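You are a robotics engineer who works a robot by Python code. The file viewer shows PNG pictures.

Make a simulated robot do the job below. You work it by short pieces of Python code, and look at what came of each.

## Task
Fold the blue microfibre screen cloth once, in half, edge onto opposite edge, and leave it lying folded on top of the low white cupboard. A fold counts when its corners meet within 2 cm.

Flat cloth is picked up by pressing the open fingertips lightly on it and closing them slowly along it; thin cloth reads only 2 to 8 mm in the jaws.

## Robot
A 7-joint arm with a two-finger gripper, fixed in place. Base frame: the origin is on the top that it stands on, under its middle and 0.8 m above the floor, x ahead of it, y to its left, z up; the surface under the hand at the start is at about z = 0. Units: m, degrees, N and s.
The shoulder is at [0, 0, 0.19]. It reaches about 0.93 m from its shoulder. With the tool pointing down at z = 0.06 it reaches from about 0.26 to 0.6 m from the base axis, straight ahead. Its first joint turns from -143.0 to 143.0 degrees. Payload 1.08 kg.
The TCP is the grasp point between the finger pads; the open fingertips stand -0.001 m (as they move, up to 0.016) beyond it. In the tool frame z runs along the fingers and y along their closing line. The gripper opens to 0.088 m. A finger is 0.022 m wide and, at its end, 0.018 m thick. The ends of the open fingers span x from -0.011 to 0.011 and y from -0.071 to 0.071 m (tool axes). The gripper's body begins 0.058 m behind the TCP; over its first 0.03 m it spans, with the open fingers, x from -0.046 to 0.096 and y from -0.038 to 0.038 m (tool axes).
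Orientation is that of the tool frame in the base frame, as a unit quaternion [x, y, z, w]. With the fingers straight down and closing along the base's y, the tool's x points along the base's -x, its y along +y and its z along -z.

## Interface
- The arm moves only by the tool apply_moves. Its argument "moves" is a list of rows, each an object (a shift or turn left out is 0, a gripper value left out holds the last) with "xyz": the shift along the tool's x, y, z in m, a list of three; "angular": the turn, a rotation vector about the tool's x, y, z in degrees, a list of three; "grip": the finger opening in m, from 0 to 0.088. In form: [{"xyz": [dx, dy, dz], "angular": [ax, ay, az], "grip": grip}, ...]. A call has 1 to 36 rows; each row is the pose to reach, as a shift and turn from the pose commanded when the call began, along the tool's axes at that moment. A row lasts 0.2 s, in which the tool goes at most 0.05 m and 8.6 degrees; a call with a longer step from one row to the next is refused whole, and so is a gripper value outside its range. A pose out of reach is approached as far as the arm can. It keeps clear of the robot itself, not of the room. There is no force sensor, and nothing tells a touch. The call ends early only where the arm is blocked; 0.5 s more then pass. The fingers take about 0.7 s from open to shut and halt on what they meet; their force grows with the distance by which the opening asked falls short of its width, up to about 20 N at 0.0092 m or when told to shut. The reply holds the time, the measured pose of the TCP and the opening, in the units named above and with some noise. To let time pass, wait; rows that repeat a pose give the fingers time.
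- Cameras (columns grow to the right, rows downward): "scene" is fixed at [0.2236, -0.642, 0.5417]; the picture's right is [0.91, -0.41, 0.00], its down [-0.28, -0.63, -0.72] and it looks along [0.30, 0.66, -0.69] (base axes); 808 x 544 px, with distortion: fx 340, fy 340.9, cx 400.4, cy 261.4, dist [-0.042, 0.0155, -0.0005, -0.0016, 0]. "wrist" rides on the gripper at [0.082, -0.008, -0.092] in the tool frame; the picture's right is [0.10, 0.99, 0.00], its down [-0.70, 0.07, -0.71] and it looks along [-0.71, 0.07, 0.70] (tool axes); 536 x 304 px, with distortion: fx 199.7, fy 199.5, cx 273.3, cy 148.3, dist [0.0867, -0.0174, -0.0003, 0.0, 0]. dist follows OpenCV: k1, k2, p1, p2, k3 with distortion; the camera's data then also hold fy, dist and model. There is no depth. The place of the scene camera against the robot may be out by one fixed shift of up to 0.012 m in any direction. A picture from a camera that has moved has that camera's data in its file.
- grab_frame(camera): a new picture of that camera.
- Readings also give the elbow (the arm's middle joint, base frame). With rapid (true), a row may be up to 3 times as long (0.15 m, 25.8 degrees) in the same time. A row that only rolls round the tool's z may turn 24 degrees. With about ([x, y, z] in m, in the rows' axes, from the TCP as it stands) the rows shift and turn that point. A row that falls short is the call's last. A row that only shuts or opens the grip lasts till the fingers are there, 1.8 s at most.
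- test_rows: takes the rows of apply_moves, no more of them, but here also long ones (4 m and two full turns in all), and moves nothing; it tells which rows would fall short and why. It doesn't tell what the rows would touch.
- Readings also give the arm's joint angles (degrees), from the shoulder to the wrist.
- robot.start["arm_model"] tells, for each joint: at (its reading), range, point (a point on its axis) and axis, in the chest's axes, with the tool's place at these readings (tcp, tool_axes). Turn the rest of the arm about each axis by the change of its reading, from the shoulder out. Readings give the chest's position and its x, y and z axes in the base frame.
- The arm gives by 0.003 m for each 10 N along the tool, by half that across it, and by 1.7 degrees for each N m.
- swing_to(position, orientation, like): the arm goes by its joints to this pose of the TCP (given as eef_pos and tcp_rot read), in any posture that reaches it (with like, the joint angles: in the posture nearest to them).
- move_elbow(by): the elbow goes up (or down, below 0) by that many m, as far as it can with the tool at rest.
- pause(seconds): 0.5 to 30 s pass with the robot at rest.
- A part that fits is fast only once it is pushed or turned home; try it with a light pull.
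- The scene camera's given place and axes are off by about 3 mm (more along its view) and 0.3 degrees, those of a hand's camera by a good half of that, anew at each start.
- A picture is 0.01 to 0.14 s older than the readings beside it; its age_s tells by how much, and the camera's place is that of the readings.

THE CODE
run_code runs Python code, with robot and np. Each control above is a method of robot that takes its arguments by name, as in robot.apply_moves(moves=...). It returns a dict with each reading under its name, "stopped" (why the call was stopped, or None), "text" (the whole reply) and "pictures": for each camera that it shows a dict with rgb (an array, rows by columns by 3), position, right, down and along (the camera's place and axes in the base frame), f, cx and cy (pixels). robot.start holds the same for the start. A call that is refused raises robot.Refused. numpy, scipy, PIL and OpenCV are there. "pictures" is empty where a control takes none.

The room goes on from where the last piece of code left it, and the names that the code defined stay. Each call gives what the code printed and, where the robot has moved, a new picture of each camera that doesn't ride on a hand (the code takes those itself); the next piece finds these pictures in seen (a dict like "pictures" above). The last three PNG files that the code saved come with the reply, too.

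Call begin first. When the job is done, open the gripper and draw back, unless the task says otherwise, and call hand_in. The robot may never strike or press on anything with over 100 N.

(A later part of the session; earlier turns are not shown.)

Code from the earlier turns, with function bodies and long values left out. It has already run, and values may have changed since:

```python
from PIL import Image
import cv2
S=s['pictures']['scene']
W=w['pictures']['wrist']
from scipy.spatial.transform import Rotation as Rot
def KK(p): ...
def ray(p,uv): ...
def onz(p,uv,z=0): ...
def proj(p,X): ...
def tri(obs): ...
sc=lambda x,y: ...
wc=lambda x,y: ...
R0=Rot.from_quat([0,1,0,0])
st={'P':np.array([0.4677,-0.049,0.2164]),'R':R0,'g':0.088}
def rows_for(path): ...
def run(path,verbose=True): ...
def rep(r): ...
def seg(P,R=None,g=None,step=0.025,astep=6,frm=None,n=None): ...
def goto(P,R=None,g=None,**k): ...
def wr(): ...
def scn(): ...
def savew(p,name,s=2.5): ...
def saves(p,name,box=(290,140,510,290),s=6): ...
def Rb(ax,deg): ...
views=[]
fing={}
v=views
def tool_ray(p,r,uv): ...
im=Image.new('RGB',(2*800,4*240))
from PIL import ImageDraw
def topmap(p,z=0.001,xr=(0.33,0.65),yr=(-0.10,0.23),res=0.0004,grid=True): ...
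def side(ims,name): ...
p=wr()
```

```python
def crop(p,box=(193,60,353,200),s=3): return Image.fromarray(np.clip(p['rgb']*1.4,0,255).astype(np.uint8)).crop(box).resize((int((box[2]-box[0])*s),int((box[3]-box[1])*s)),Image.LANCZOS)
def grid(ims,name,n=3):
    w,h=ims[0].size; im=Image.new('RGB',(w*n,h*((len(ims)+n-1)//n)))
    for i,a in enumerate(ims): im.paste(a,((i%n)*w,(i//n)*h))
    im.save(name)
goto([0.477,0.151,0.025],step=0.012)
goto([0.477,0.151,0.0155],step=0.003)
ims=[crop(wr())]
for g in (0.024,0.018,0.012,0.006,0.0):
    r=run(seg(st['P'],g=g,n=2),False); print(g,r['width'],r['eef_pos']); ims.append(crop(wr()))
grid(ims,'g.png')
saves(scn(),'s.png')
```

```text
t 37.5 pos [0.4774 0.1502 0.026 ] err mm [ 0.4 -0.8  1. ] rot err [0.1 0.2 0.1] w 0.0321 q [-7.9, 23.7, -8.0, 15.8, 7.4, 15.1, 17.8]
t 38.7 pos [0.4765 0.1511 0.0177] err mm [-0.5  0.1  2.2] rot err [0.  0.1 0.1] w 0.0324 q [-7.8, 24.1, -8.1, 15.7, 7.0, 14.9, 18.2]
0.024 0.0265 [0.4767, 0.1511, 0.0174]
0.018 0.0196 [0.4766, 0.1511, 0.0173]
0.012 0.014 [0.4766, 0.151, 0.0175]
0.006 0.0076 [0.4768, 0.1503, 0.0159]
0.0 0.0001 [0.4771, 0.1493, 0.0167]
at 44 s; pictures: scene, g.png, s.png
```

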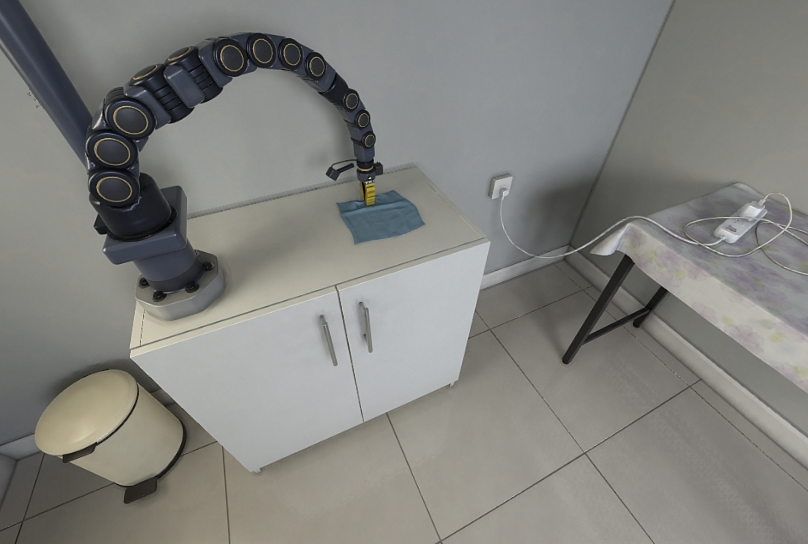

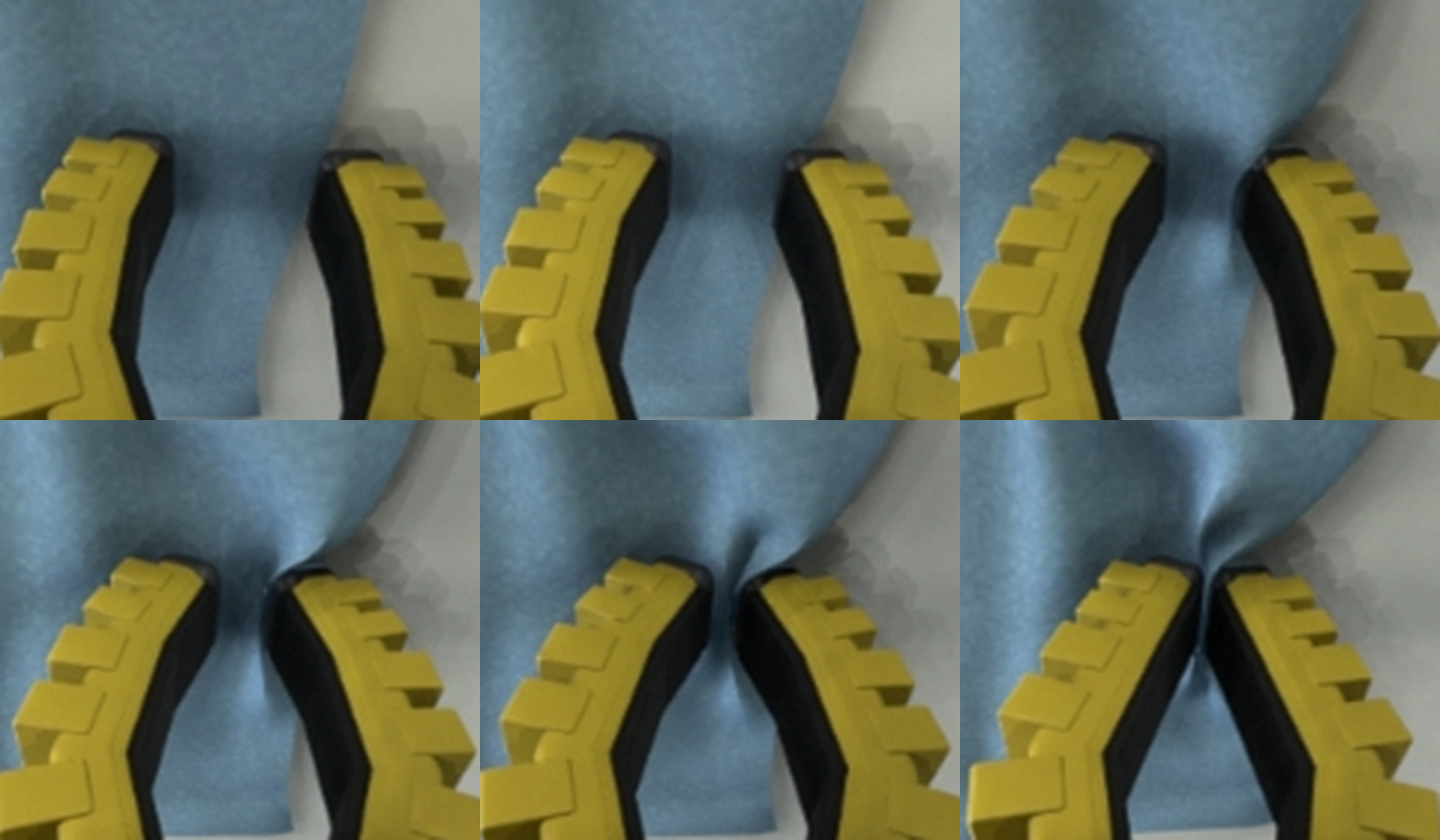

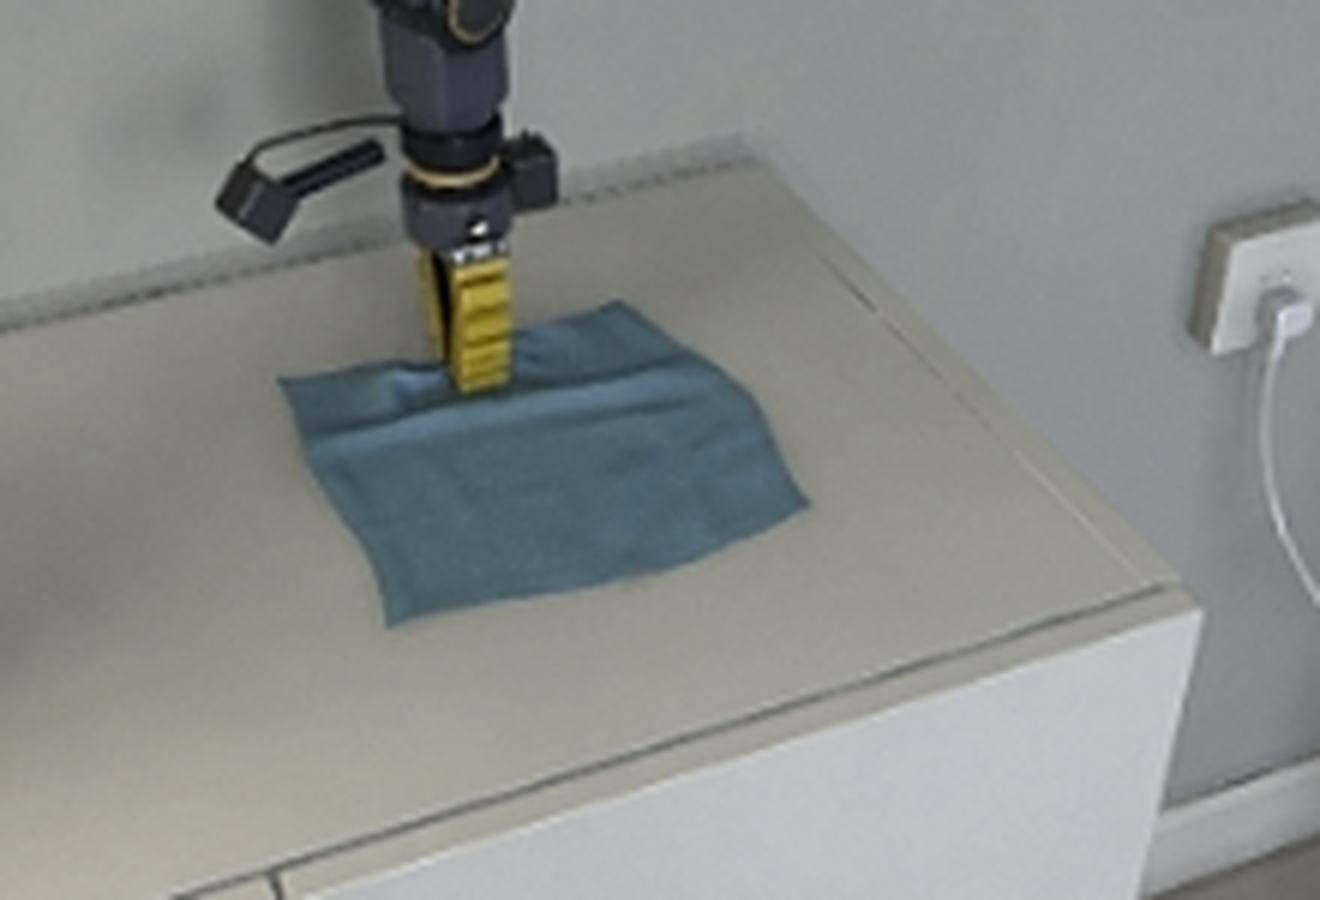

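```python
goto([0.477,0.146,0.045],step=0.006)
a=wr(); s1=scn()
goto([0.477,0.130,0.075],step=0.006)
b=wr(); s2=scn()
grid([crop(a,(0,0,536,304),1.5),crop(b,(0,0,536,304),1.5),crop(s1,(310,160,444,260),6),crop(s2,(310,160,444,260),6)][2:],'s.png',2)
grid([crop(a,(0,0,536,304),1.5),crop(b,(0,0,536,304),1.5)],'g.png',2)
```

```text
t 45.0 pos [0.4781 0.1467 0.0444] err mm [ 1.1  0.7 -0.6] rot err [ 0.  -0.1  0.1] w 0.0001 q [-8.0, 22.6, -7.7, 16.3, 7.9, 15.4, 16.8]
t 46.6 pos [0.4774 0.1306 0.0762] err mm [0.4 0.6 1.2] rot err [ 0.  -0.1  0.2] w 0.0001 q [-7.6, 20.9, -6.8, 17.2, 8.2, 16.1, 14.2]
at 47 s; pictures: scene, s.png, g.png
```

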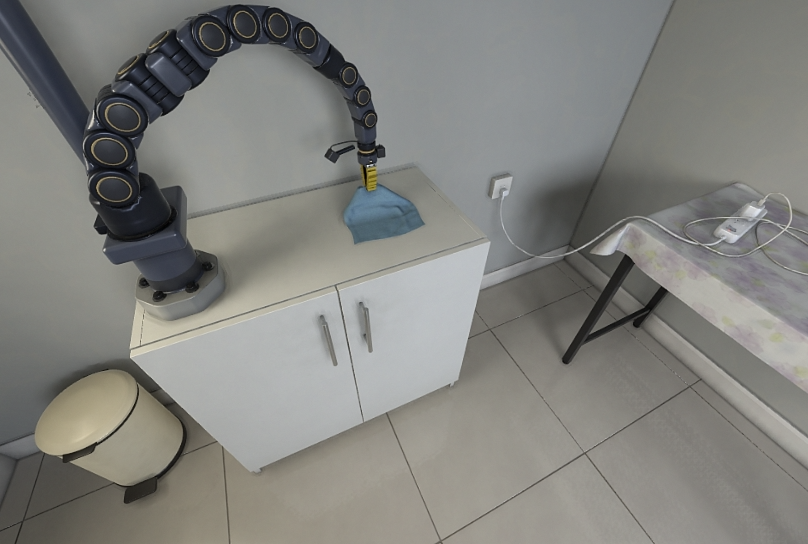

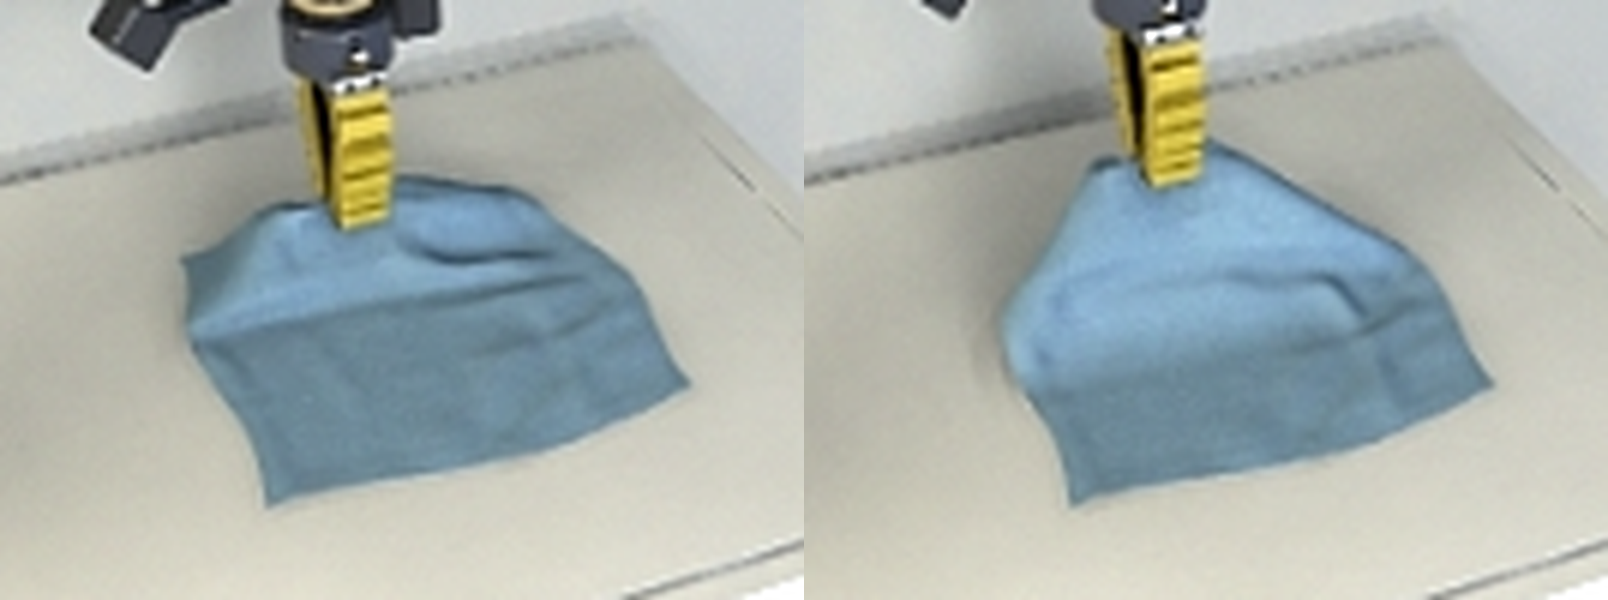

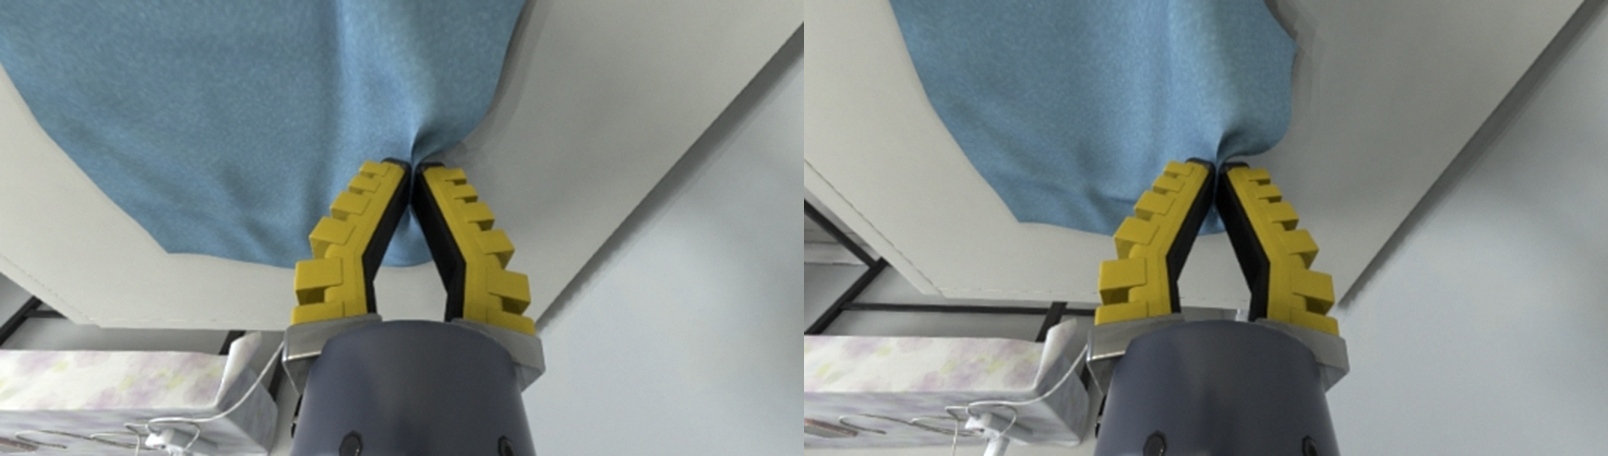

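```python
TIP=np.array([0,0,0.014])
def tip2P(t,R): return np.array(t,float)-R.apply(TIP)
def tipnow(): return st['P']+st['R'].apply(TIP)
def tseg(t,R=None,g=None,step=0.008,astep=5,frm=None,n=None):
    t0,Ra,g0=frm if frm else (tipnow(),st['R'],st['g'])
    return [(tip2P(a,b),b,c) for a,b,c in seg(t,R,g,step,astep,(t0,Ra,g0),n)]
def tgo(t,R=None,g=None,**k): return run(tseg(t,R,g,**k))
def look(): return wr(),scn()
def show(L,box=(310,160,444,260)):
    grid([crop(s,box,6) for w,s in L],'s.png',2); grid([crop(w,(0,0,536,304),1.5) for w,s in L],'g.png',2)
L=[]
tgo([0.478,0.105,0.085],Rb('x',15)*R0); L.append(look())
tgo([0.478,0.075,0.092],Rb('x',35)*R0); L.append(look())
show(L)
```

```text
t 48.6 pos [0.4769 0.1017 0.0978] err mm [-1.1  0.3 -0.7] rot err [ 0.2 -0.2  0.1] w 0.0001 q [-9.8, 19.3, 4.8, 19.0, 14.2, 15.3, -8.3]
t 50.3 pos [0.4786 0.065  0.1056] err mm [ 0.6 -2.   2.1] rot err [-0.2  0.  -0.1] w 0.0001 q [-11.6, 20.3, 17.8, 17.3, 19.1, 19.6, -30.5]
at 50 s; pictures: scene, s.png, g.png
```

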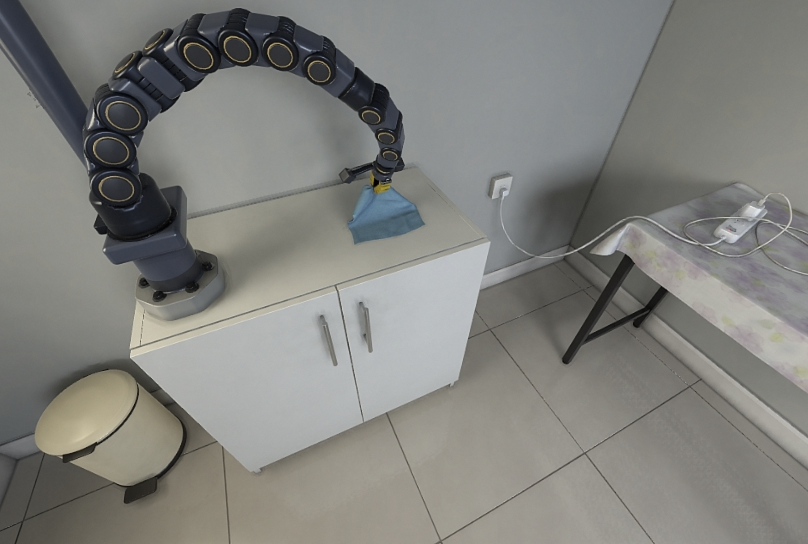

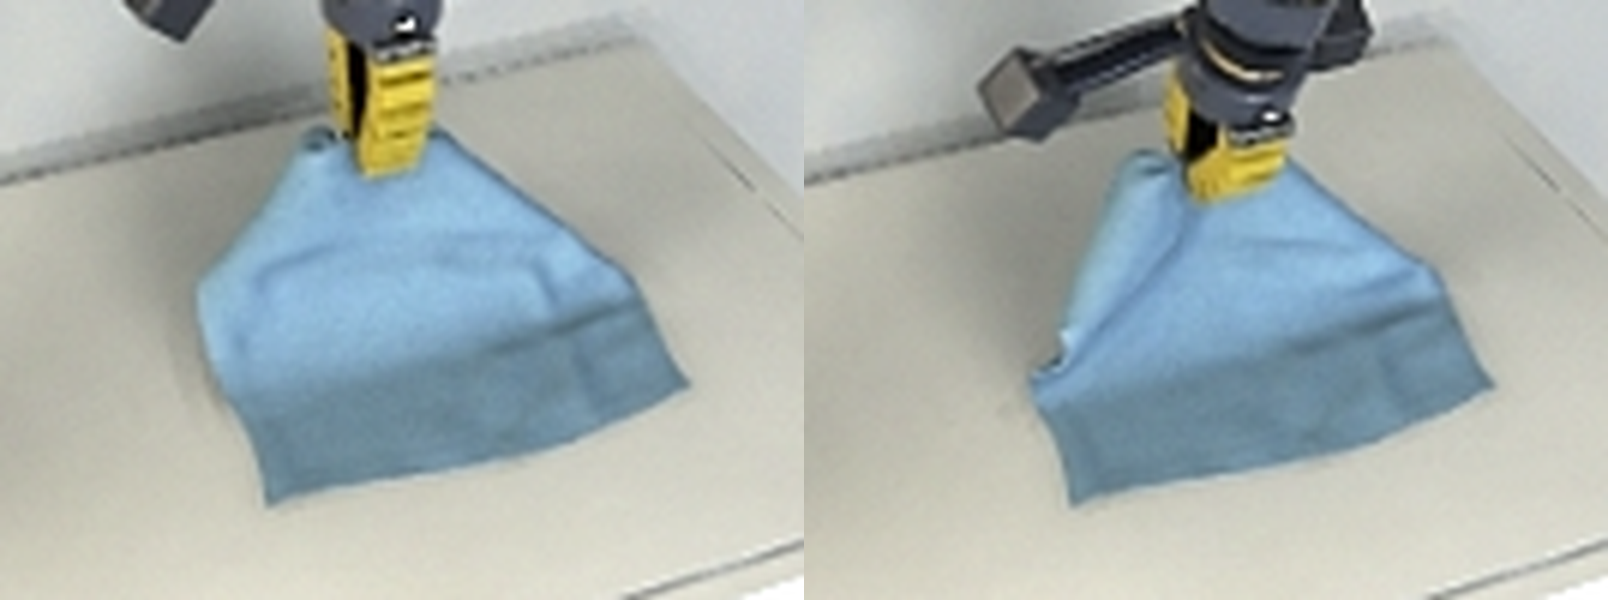

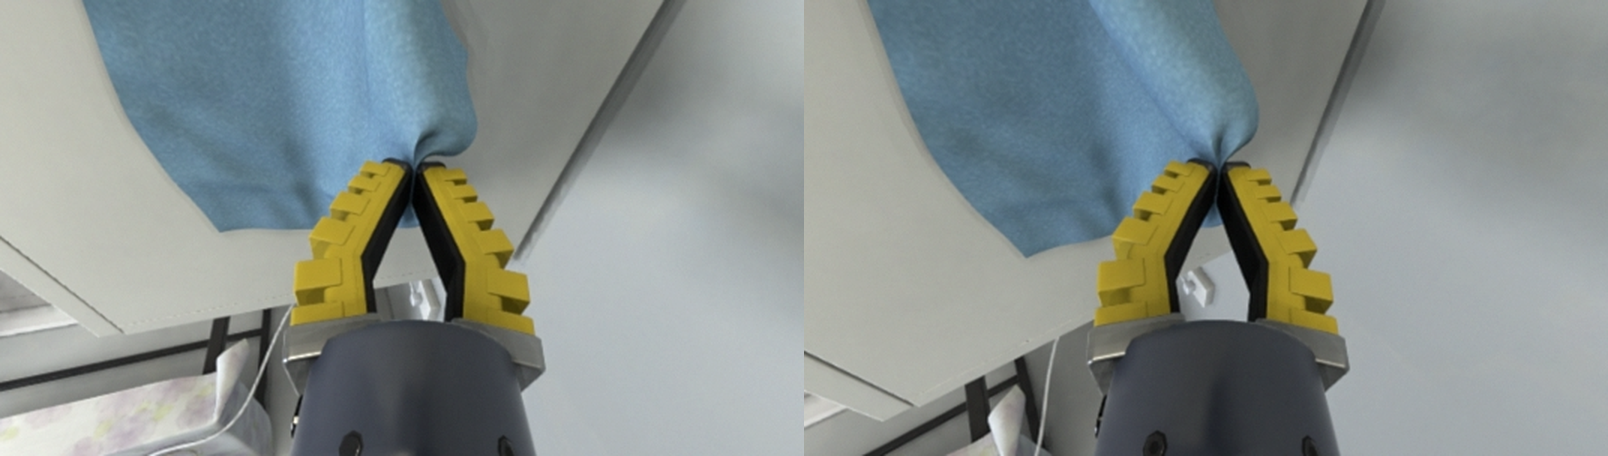

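```python
L=[]
tgo([0.479,0.045,0.082],Rb('x',45)*R0); L.append(look())
tgo([0.480,0.02,0.062],Rb('x',50)*R0); L.append(look())
show(L)
```

```text
t 55.6 pos [0.4807 0.035  0.0905] err mm [ 1.7 -0.1 -1.4] rot err [-0.2 -0.3  0. ] w 0.0001 q [-12.8, 23.3, 23.1, 14.0, 25.1, 24.5, -41.3]
t 57.3 pos [0.48   0.0078 0.0689] err mm [ 0.  -1.5 -2.1] rot err [-0.2 -0.   0.1] w 0.0001 q [-12.5, 26.7, 24.4, 10.9, 32.0, 28.6, -46.1]
at 57 s; pictures: scene, s.png, g.png
```

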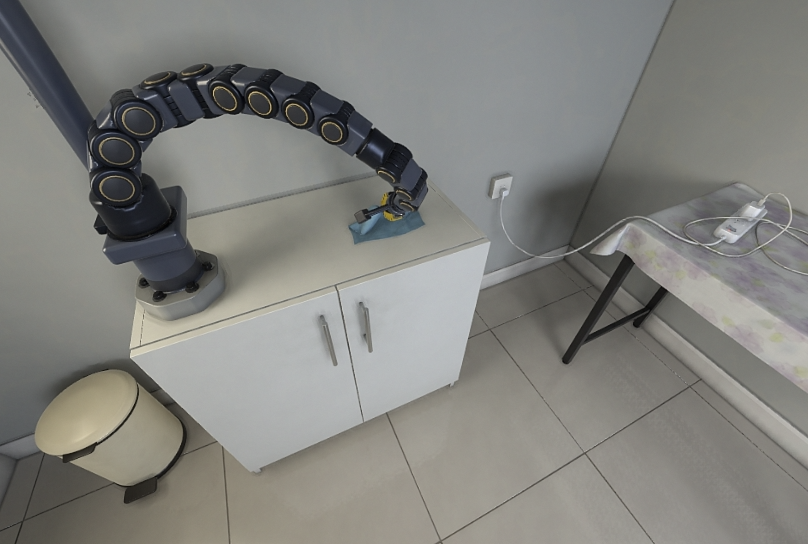

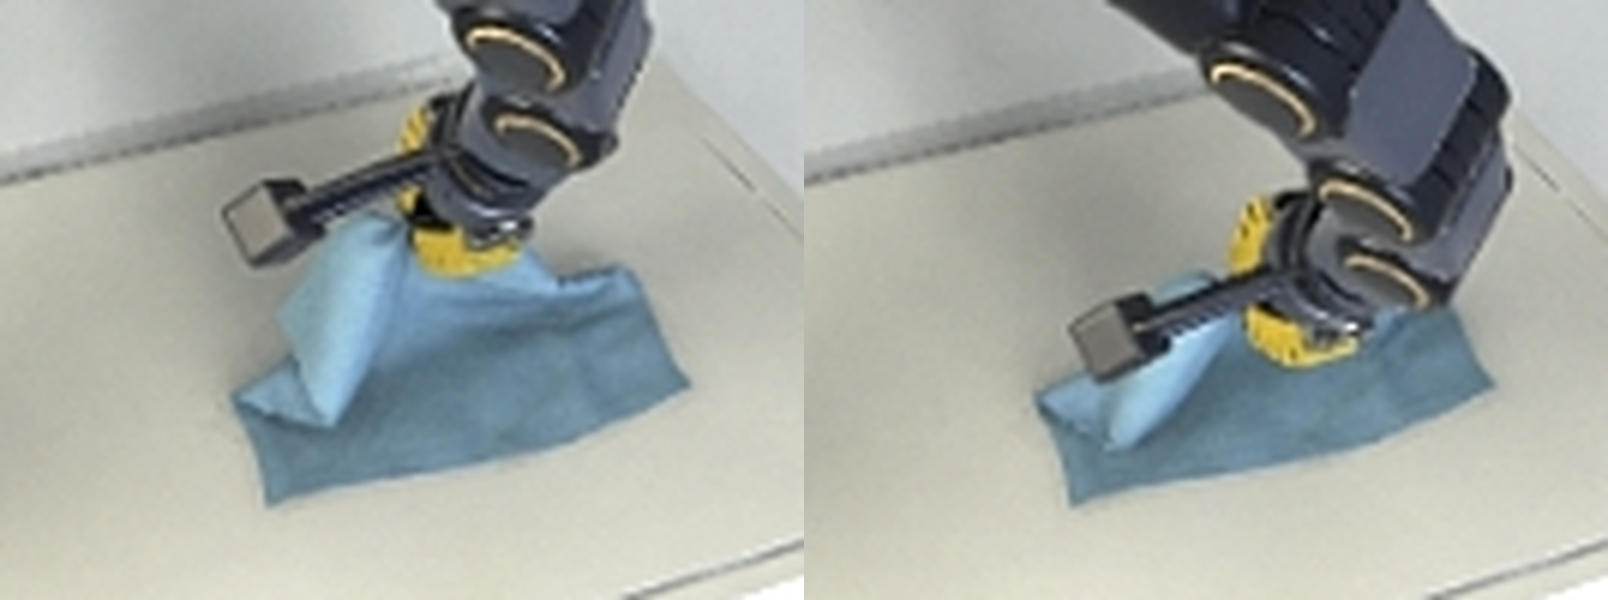

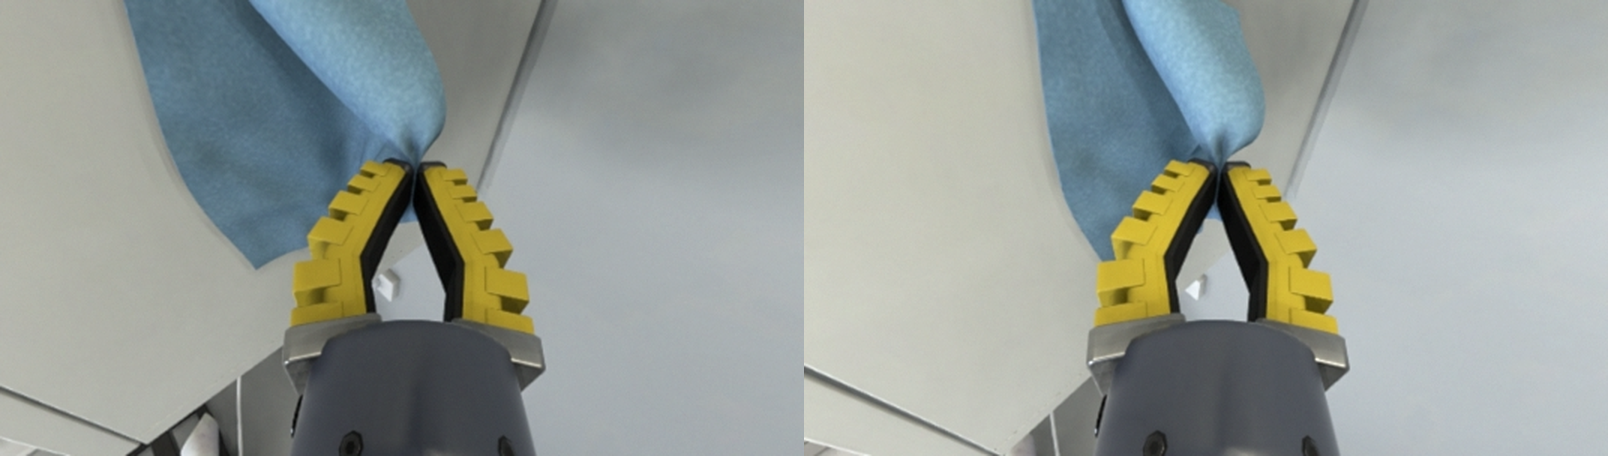

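```python
L=[]
tgo([0.481,-0.002,0.038],Rb('x',50)*R0); L.append(look())
tgo([0.481,-0.008,0.030],Rb('x',5)*R0); L.append(look())
show(L,(320,170,454,270))
```

```text
t 60.6 pos [ 0.482  -0.0128  0.0463] err mm [ 1.  -0.1 -0.7] rot err [-0.2 -0.   0.1] w 0.0001 q [-11.4, 29.1, 24.1, 9.0, 35.9, 30.1, -47.8]
t 62.9 pos [ 0.4812 -0.0101  0.0427] err mm [ 0.2 -0.9 -1.2] rot err [ 0.  -0.1  0.2] w 0.0001 q [-8.9, 21.7, 11.3, 17.9, -6.5, 14.3, -7.1]
at 63 s; pictures: scene, s.png, g.png
```

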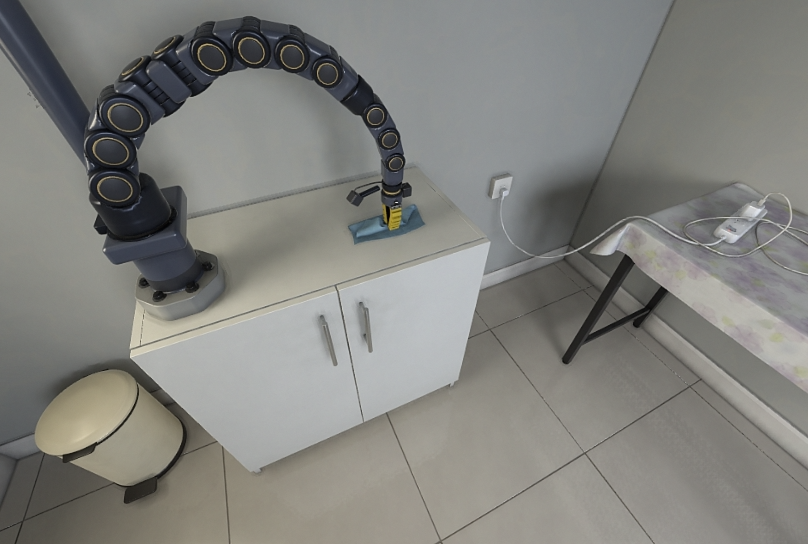

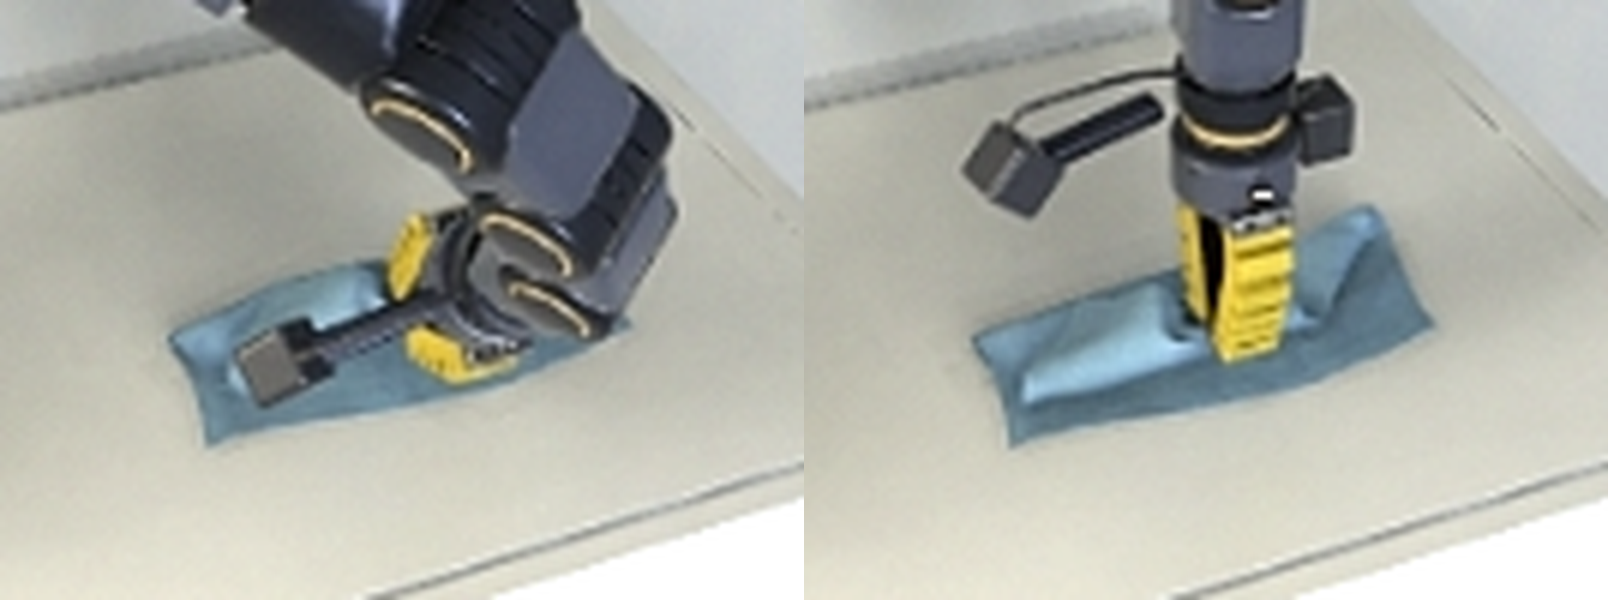

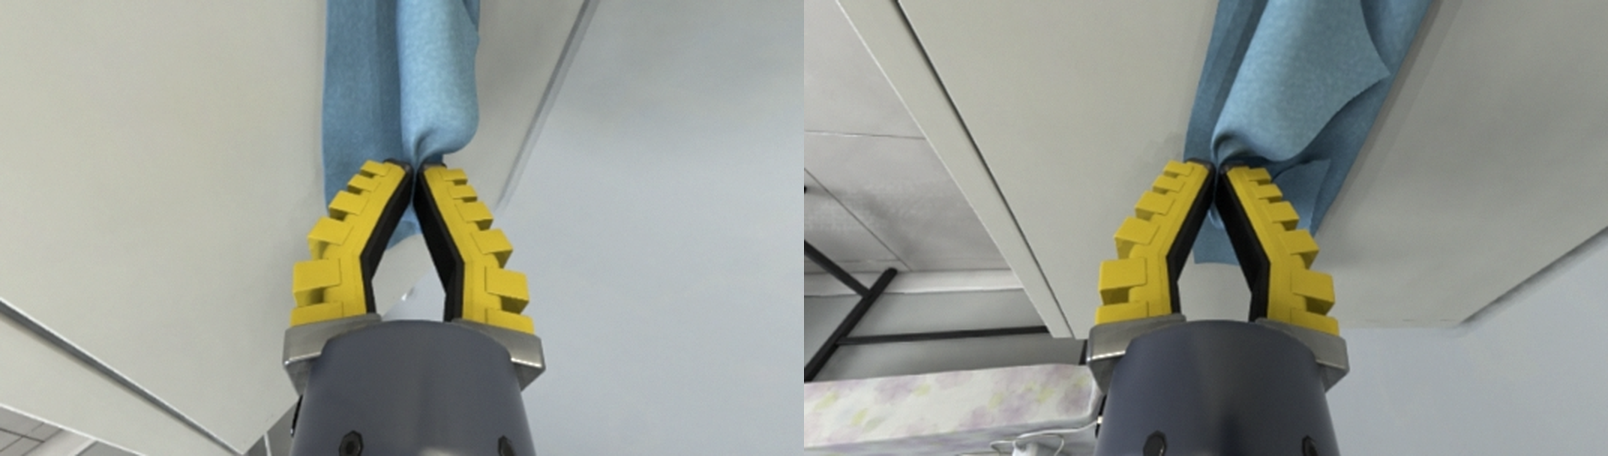

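```python
# correct the scene camera's fixed shift from the corners measured by the wrist camera
from scipy.optimize import least_squares
pts=np.array([[0.3790,0.1670,0.001],[0.5750,0.1680,0.001],[0.5780,-0.0255,0.001],[0.3810,-0.0280,0.001]])
uv=np.array([sc(262,403),sc(648,310),sc(833,527),sc(407,657)])
def shifted(p,d): q=dict(p); q['position']=p['position']+d; return q
sol=least_squares(lambda d:np.r_[(proj(shifted(S,d),pts)-uv).ravel(),d*30],np.zeros(3)); DS=sol.x; print(DS,sol.fun)
def scn(): return shifted(robot.grab_frame(camera='scene')['pictures']['scene'],DS)
s=scn(); w=wr()
side([topmap(s,0.003),topmap(w,0.008)],'m.png')
```

```text
[-0.0006  0.0079  0.0037] [ 0.3627  0.1815 -0.1577 -0.0573  0.2538  0.1495 -0.4289 -0.265  -0.0188
  0.2372  0.1112]
at 63 s; pictures: m.png
```

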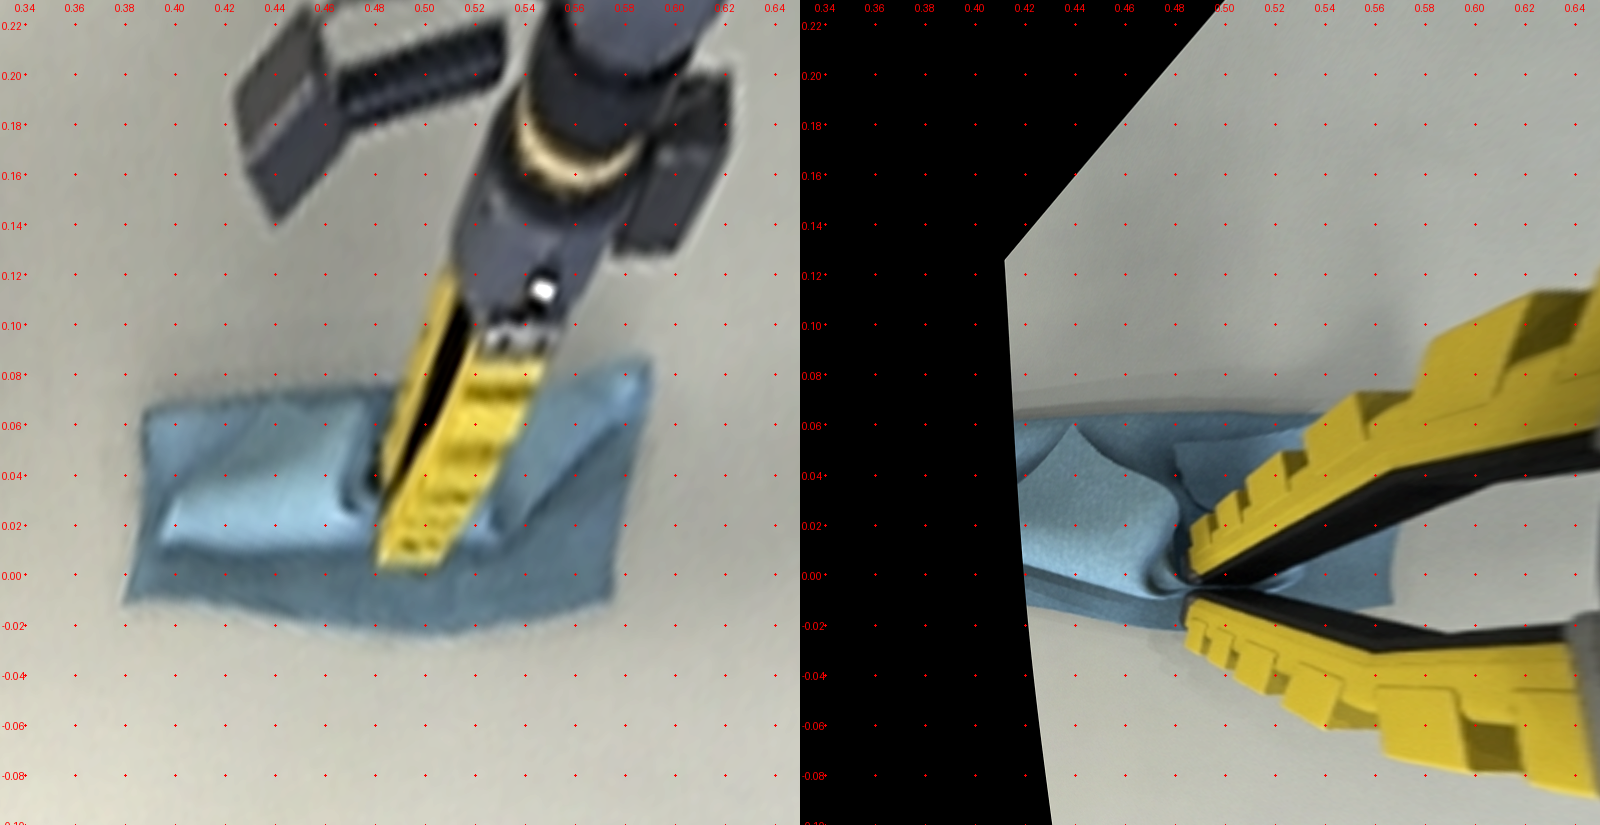

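```python
L=[]
tgo([0.481,-0.008,0.016],Rb('x',5)*R0,step=0.004); L.append(look())
run(tseg(tipnow(),g=0.022,n=5)); robot.pause(seconds=1); L.append(look())
show(L,(320,170,454,270))
```

```text
t 64.0 pos [ 0.4817 -0.0086  0.0306] err mm [0.7 0.6 0.7] rot err [ 0.2 -0.   0.3] w 0.0001 q [-9.5, 22.4, 11.6, 17.5, -5.6, 14.1, -8.1]
t 65.8 pos [ 0.4817 -0.0086  0.0306] err mm [0.7 0.6 0.7] rot err [0.2 0.  0. ] w 0.0194 q [-9.4, 22.4, 11.6, 17.5, -5.6, 14.0, -7.8]
at 67 s; pictures: scene, s.png, g.png
```

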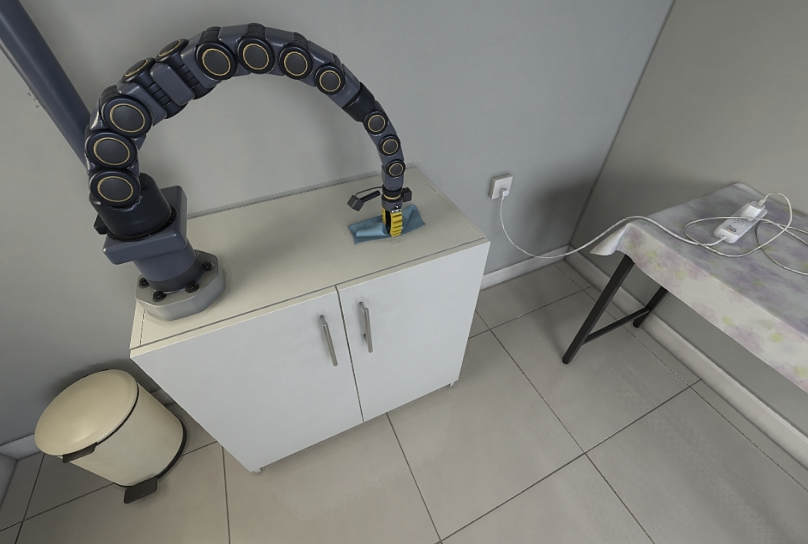

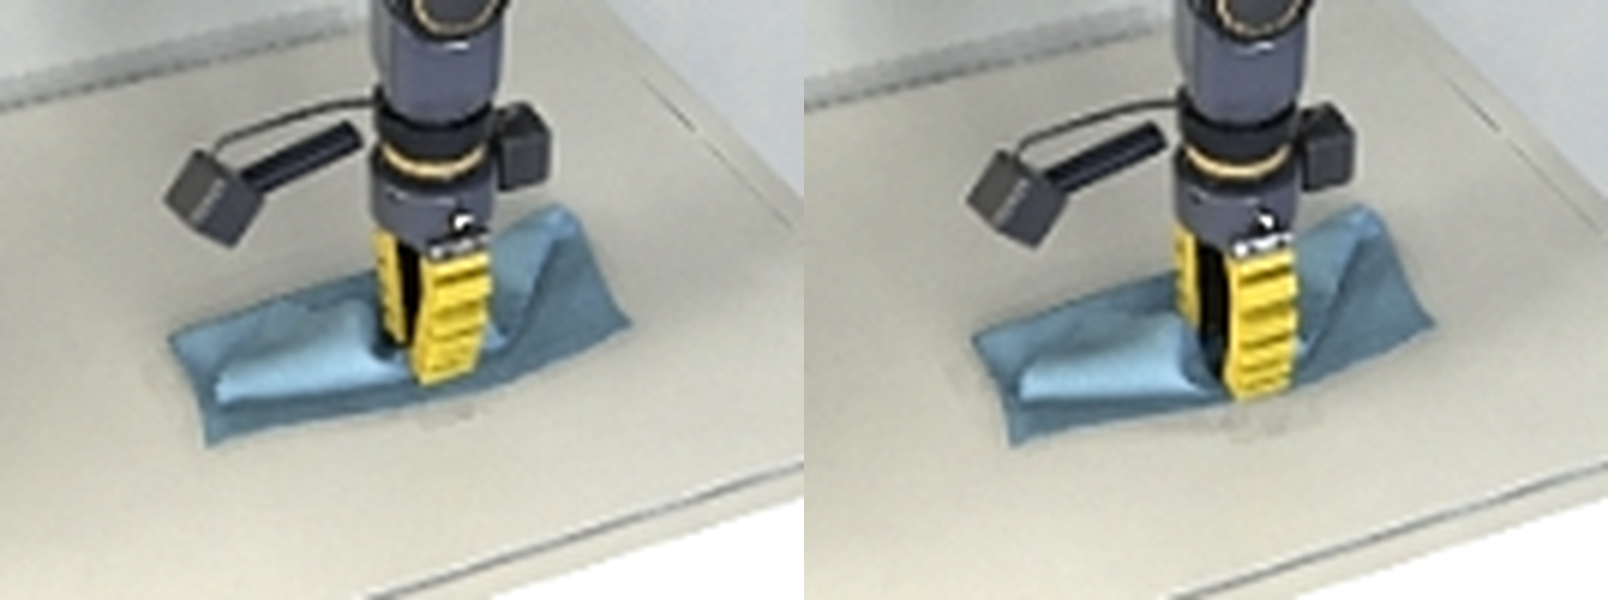

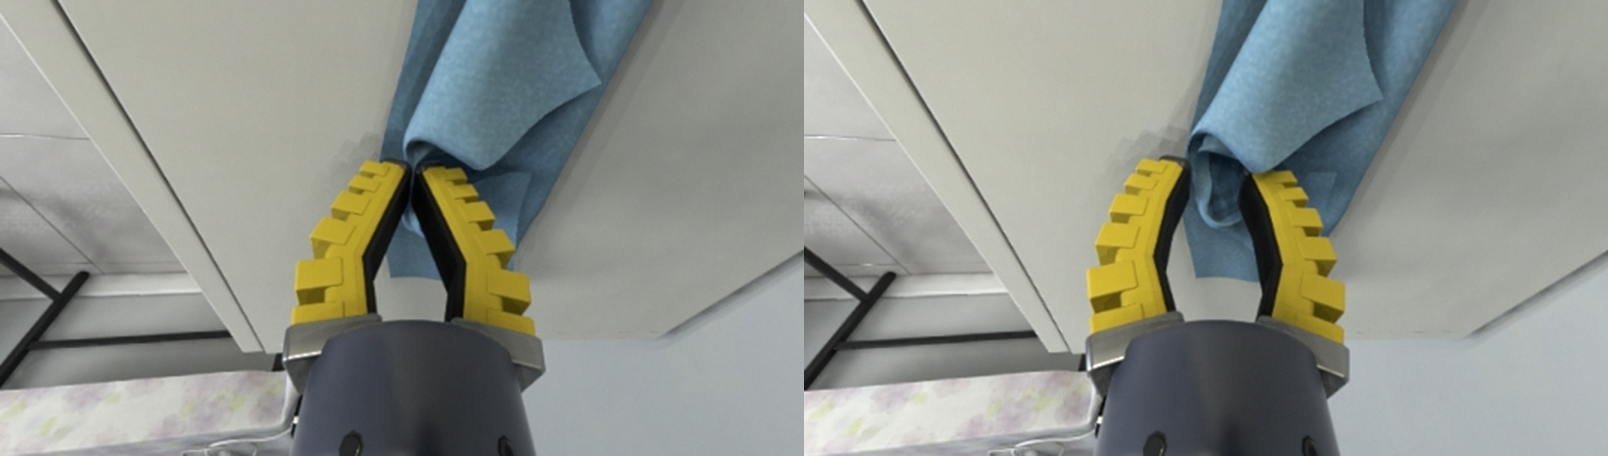

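```python
tgo([0.484,-0.012,0.05],step=0.006)
def survey(ys=(0.03,),name='m.png'):
    V=[]
    goto([st['P'][0],st['P'][1],max(st['P'][2],0.10)],step=0.02)
    for P,a in (([0.385,0.03,0.115],30),([0.50,0.03,0.115],30)):
        goto(P,Rb('y',a)*R0,0.088); robot.pause(seconds=0.5); V.append(wr())
    return V
def tm(p,z=0.006): return topmap(p,z,(0.35,0.63),(-0.07,0.13),0.00035)
V=survey()
side([tm(V[0]),tm(V[1])],'m.png')
savew(V[0],'w1.png'); savew(V[1],'w2.png')
```

```text
t 68.4 pos [ 0.4844 -0.0145  0.0648] err mm [ 0.4 -1.3  0.9] rot err [ 0.2 -0.1 -0. ] w 0.0241 q [-8.1, 20.8, 11.1, 17.7, -7.0, 15.4, -6.7]
t 69.3 pos [ 0.4846 -0.0154  0.1025] err mm [ 0.6 -2.2  2.5] rot err [ 0.2  0.  -0.1] w 0.0241 q [-7.2, 19.1, 10.4, 17.9, -7.8, 16.8, -5.3]
t 71.0 pos [0.3865 0.0297 0.1162] err mm [ 1.5 -0.3  1.2] rot err [-0.  0.  0.] w 0.0881 q [-10.4, 20.2, 6.2, 16.4, -5.4, 27.7, 3.3]
t 72.9 pos [0.4834 0.0303 0.1166] err mm [-16.6   0.3   1.6] rot err [0.  0.3 0. ] w 0.0881 q [-4.5, 29.1, 1.2, 1.1, 1.2, 39.4, 2.4]
at 73 s; pictures: scene, m.png, w1.png, w2.png
```

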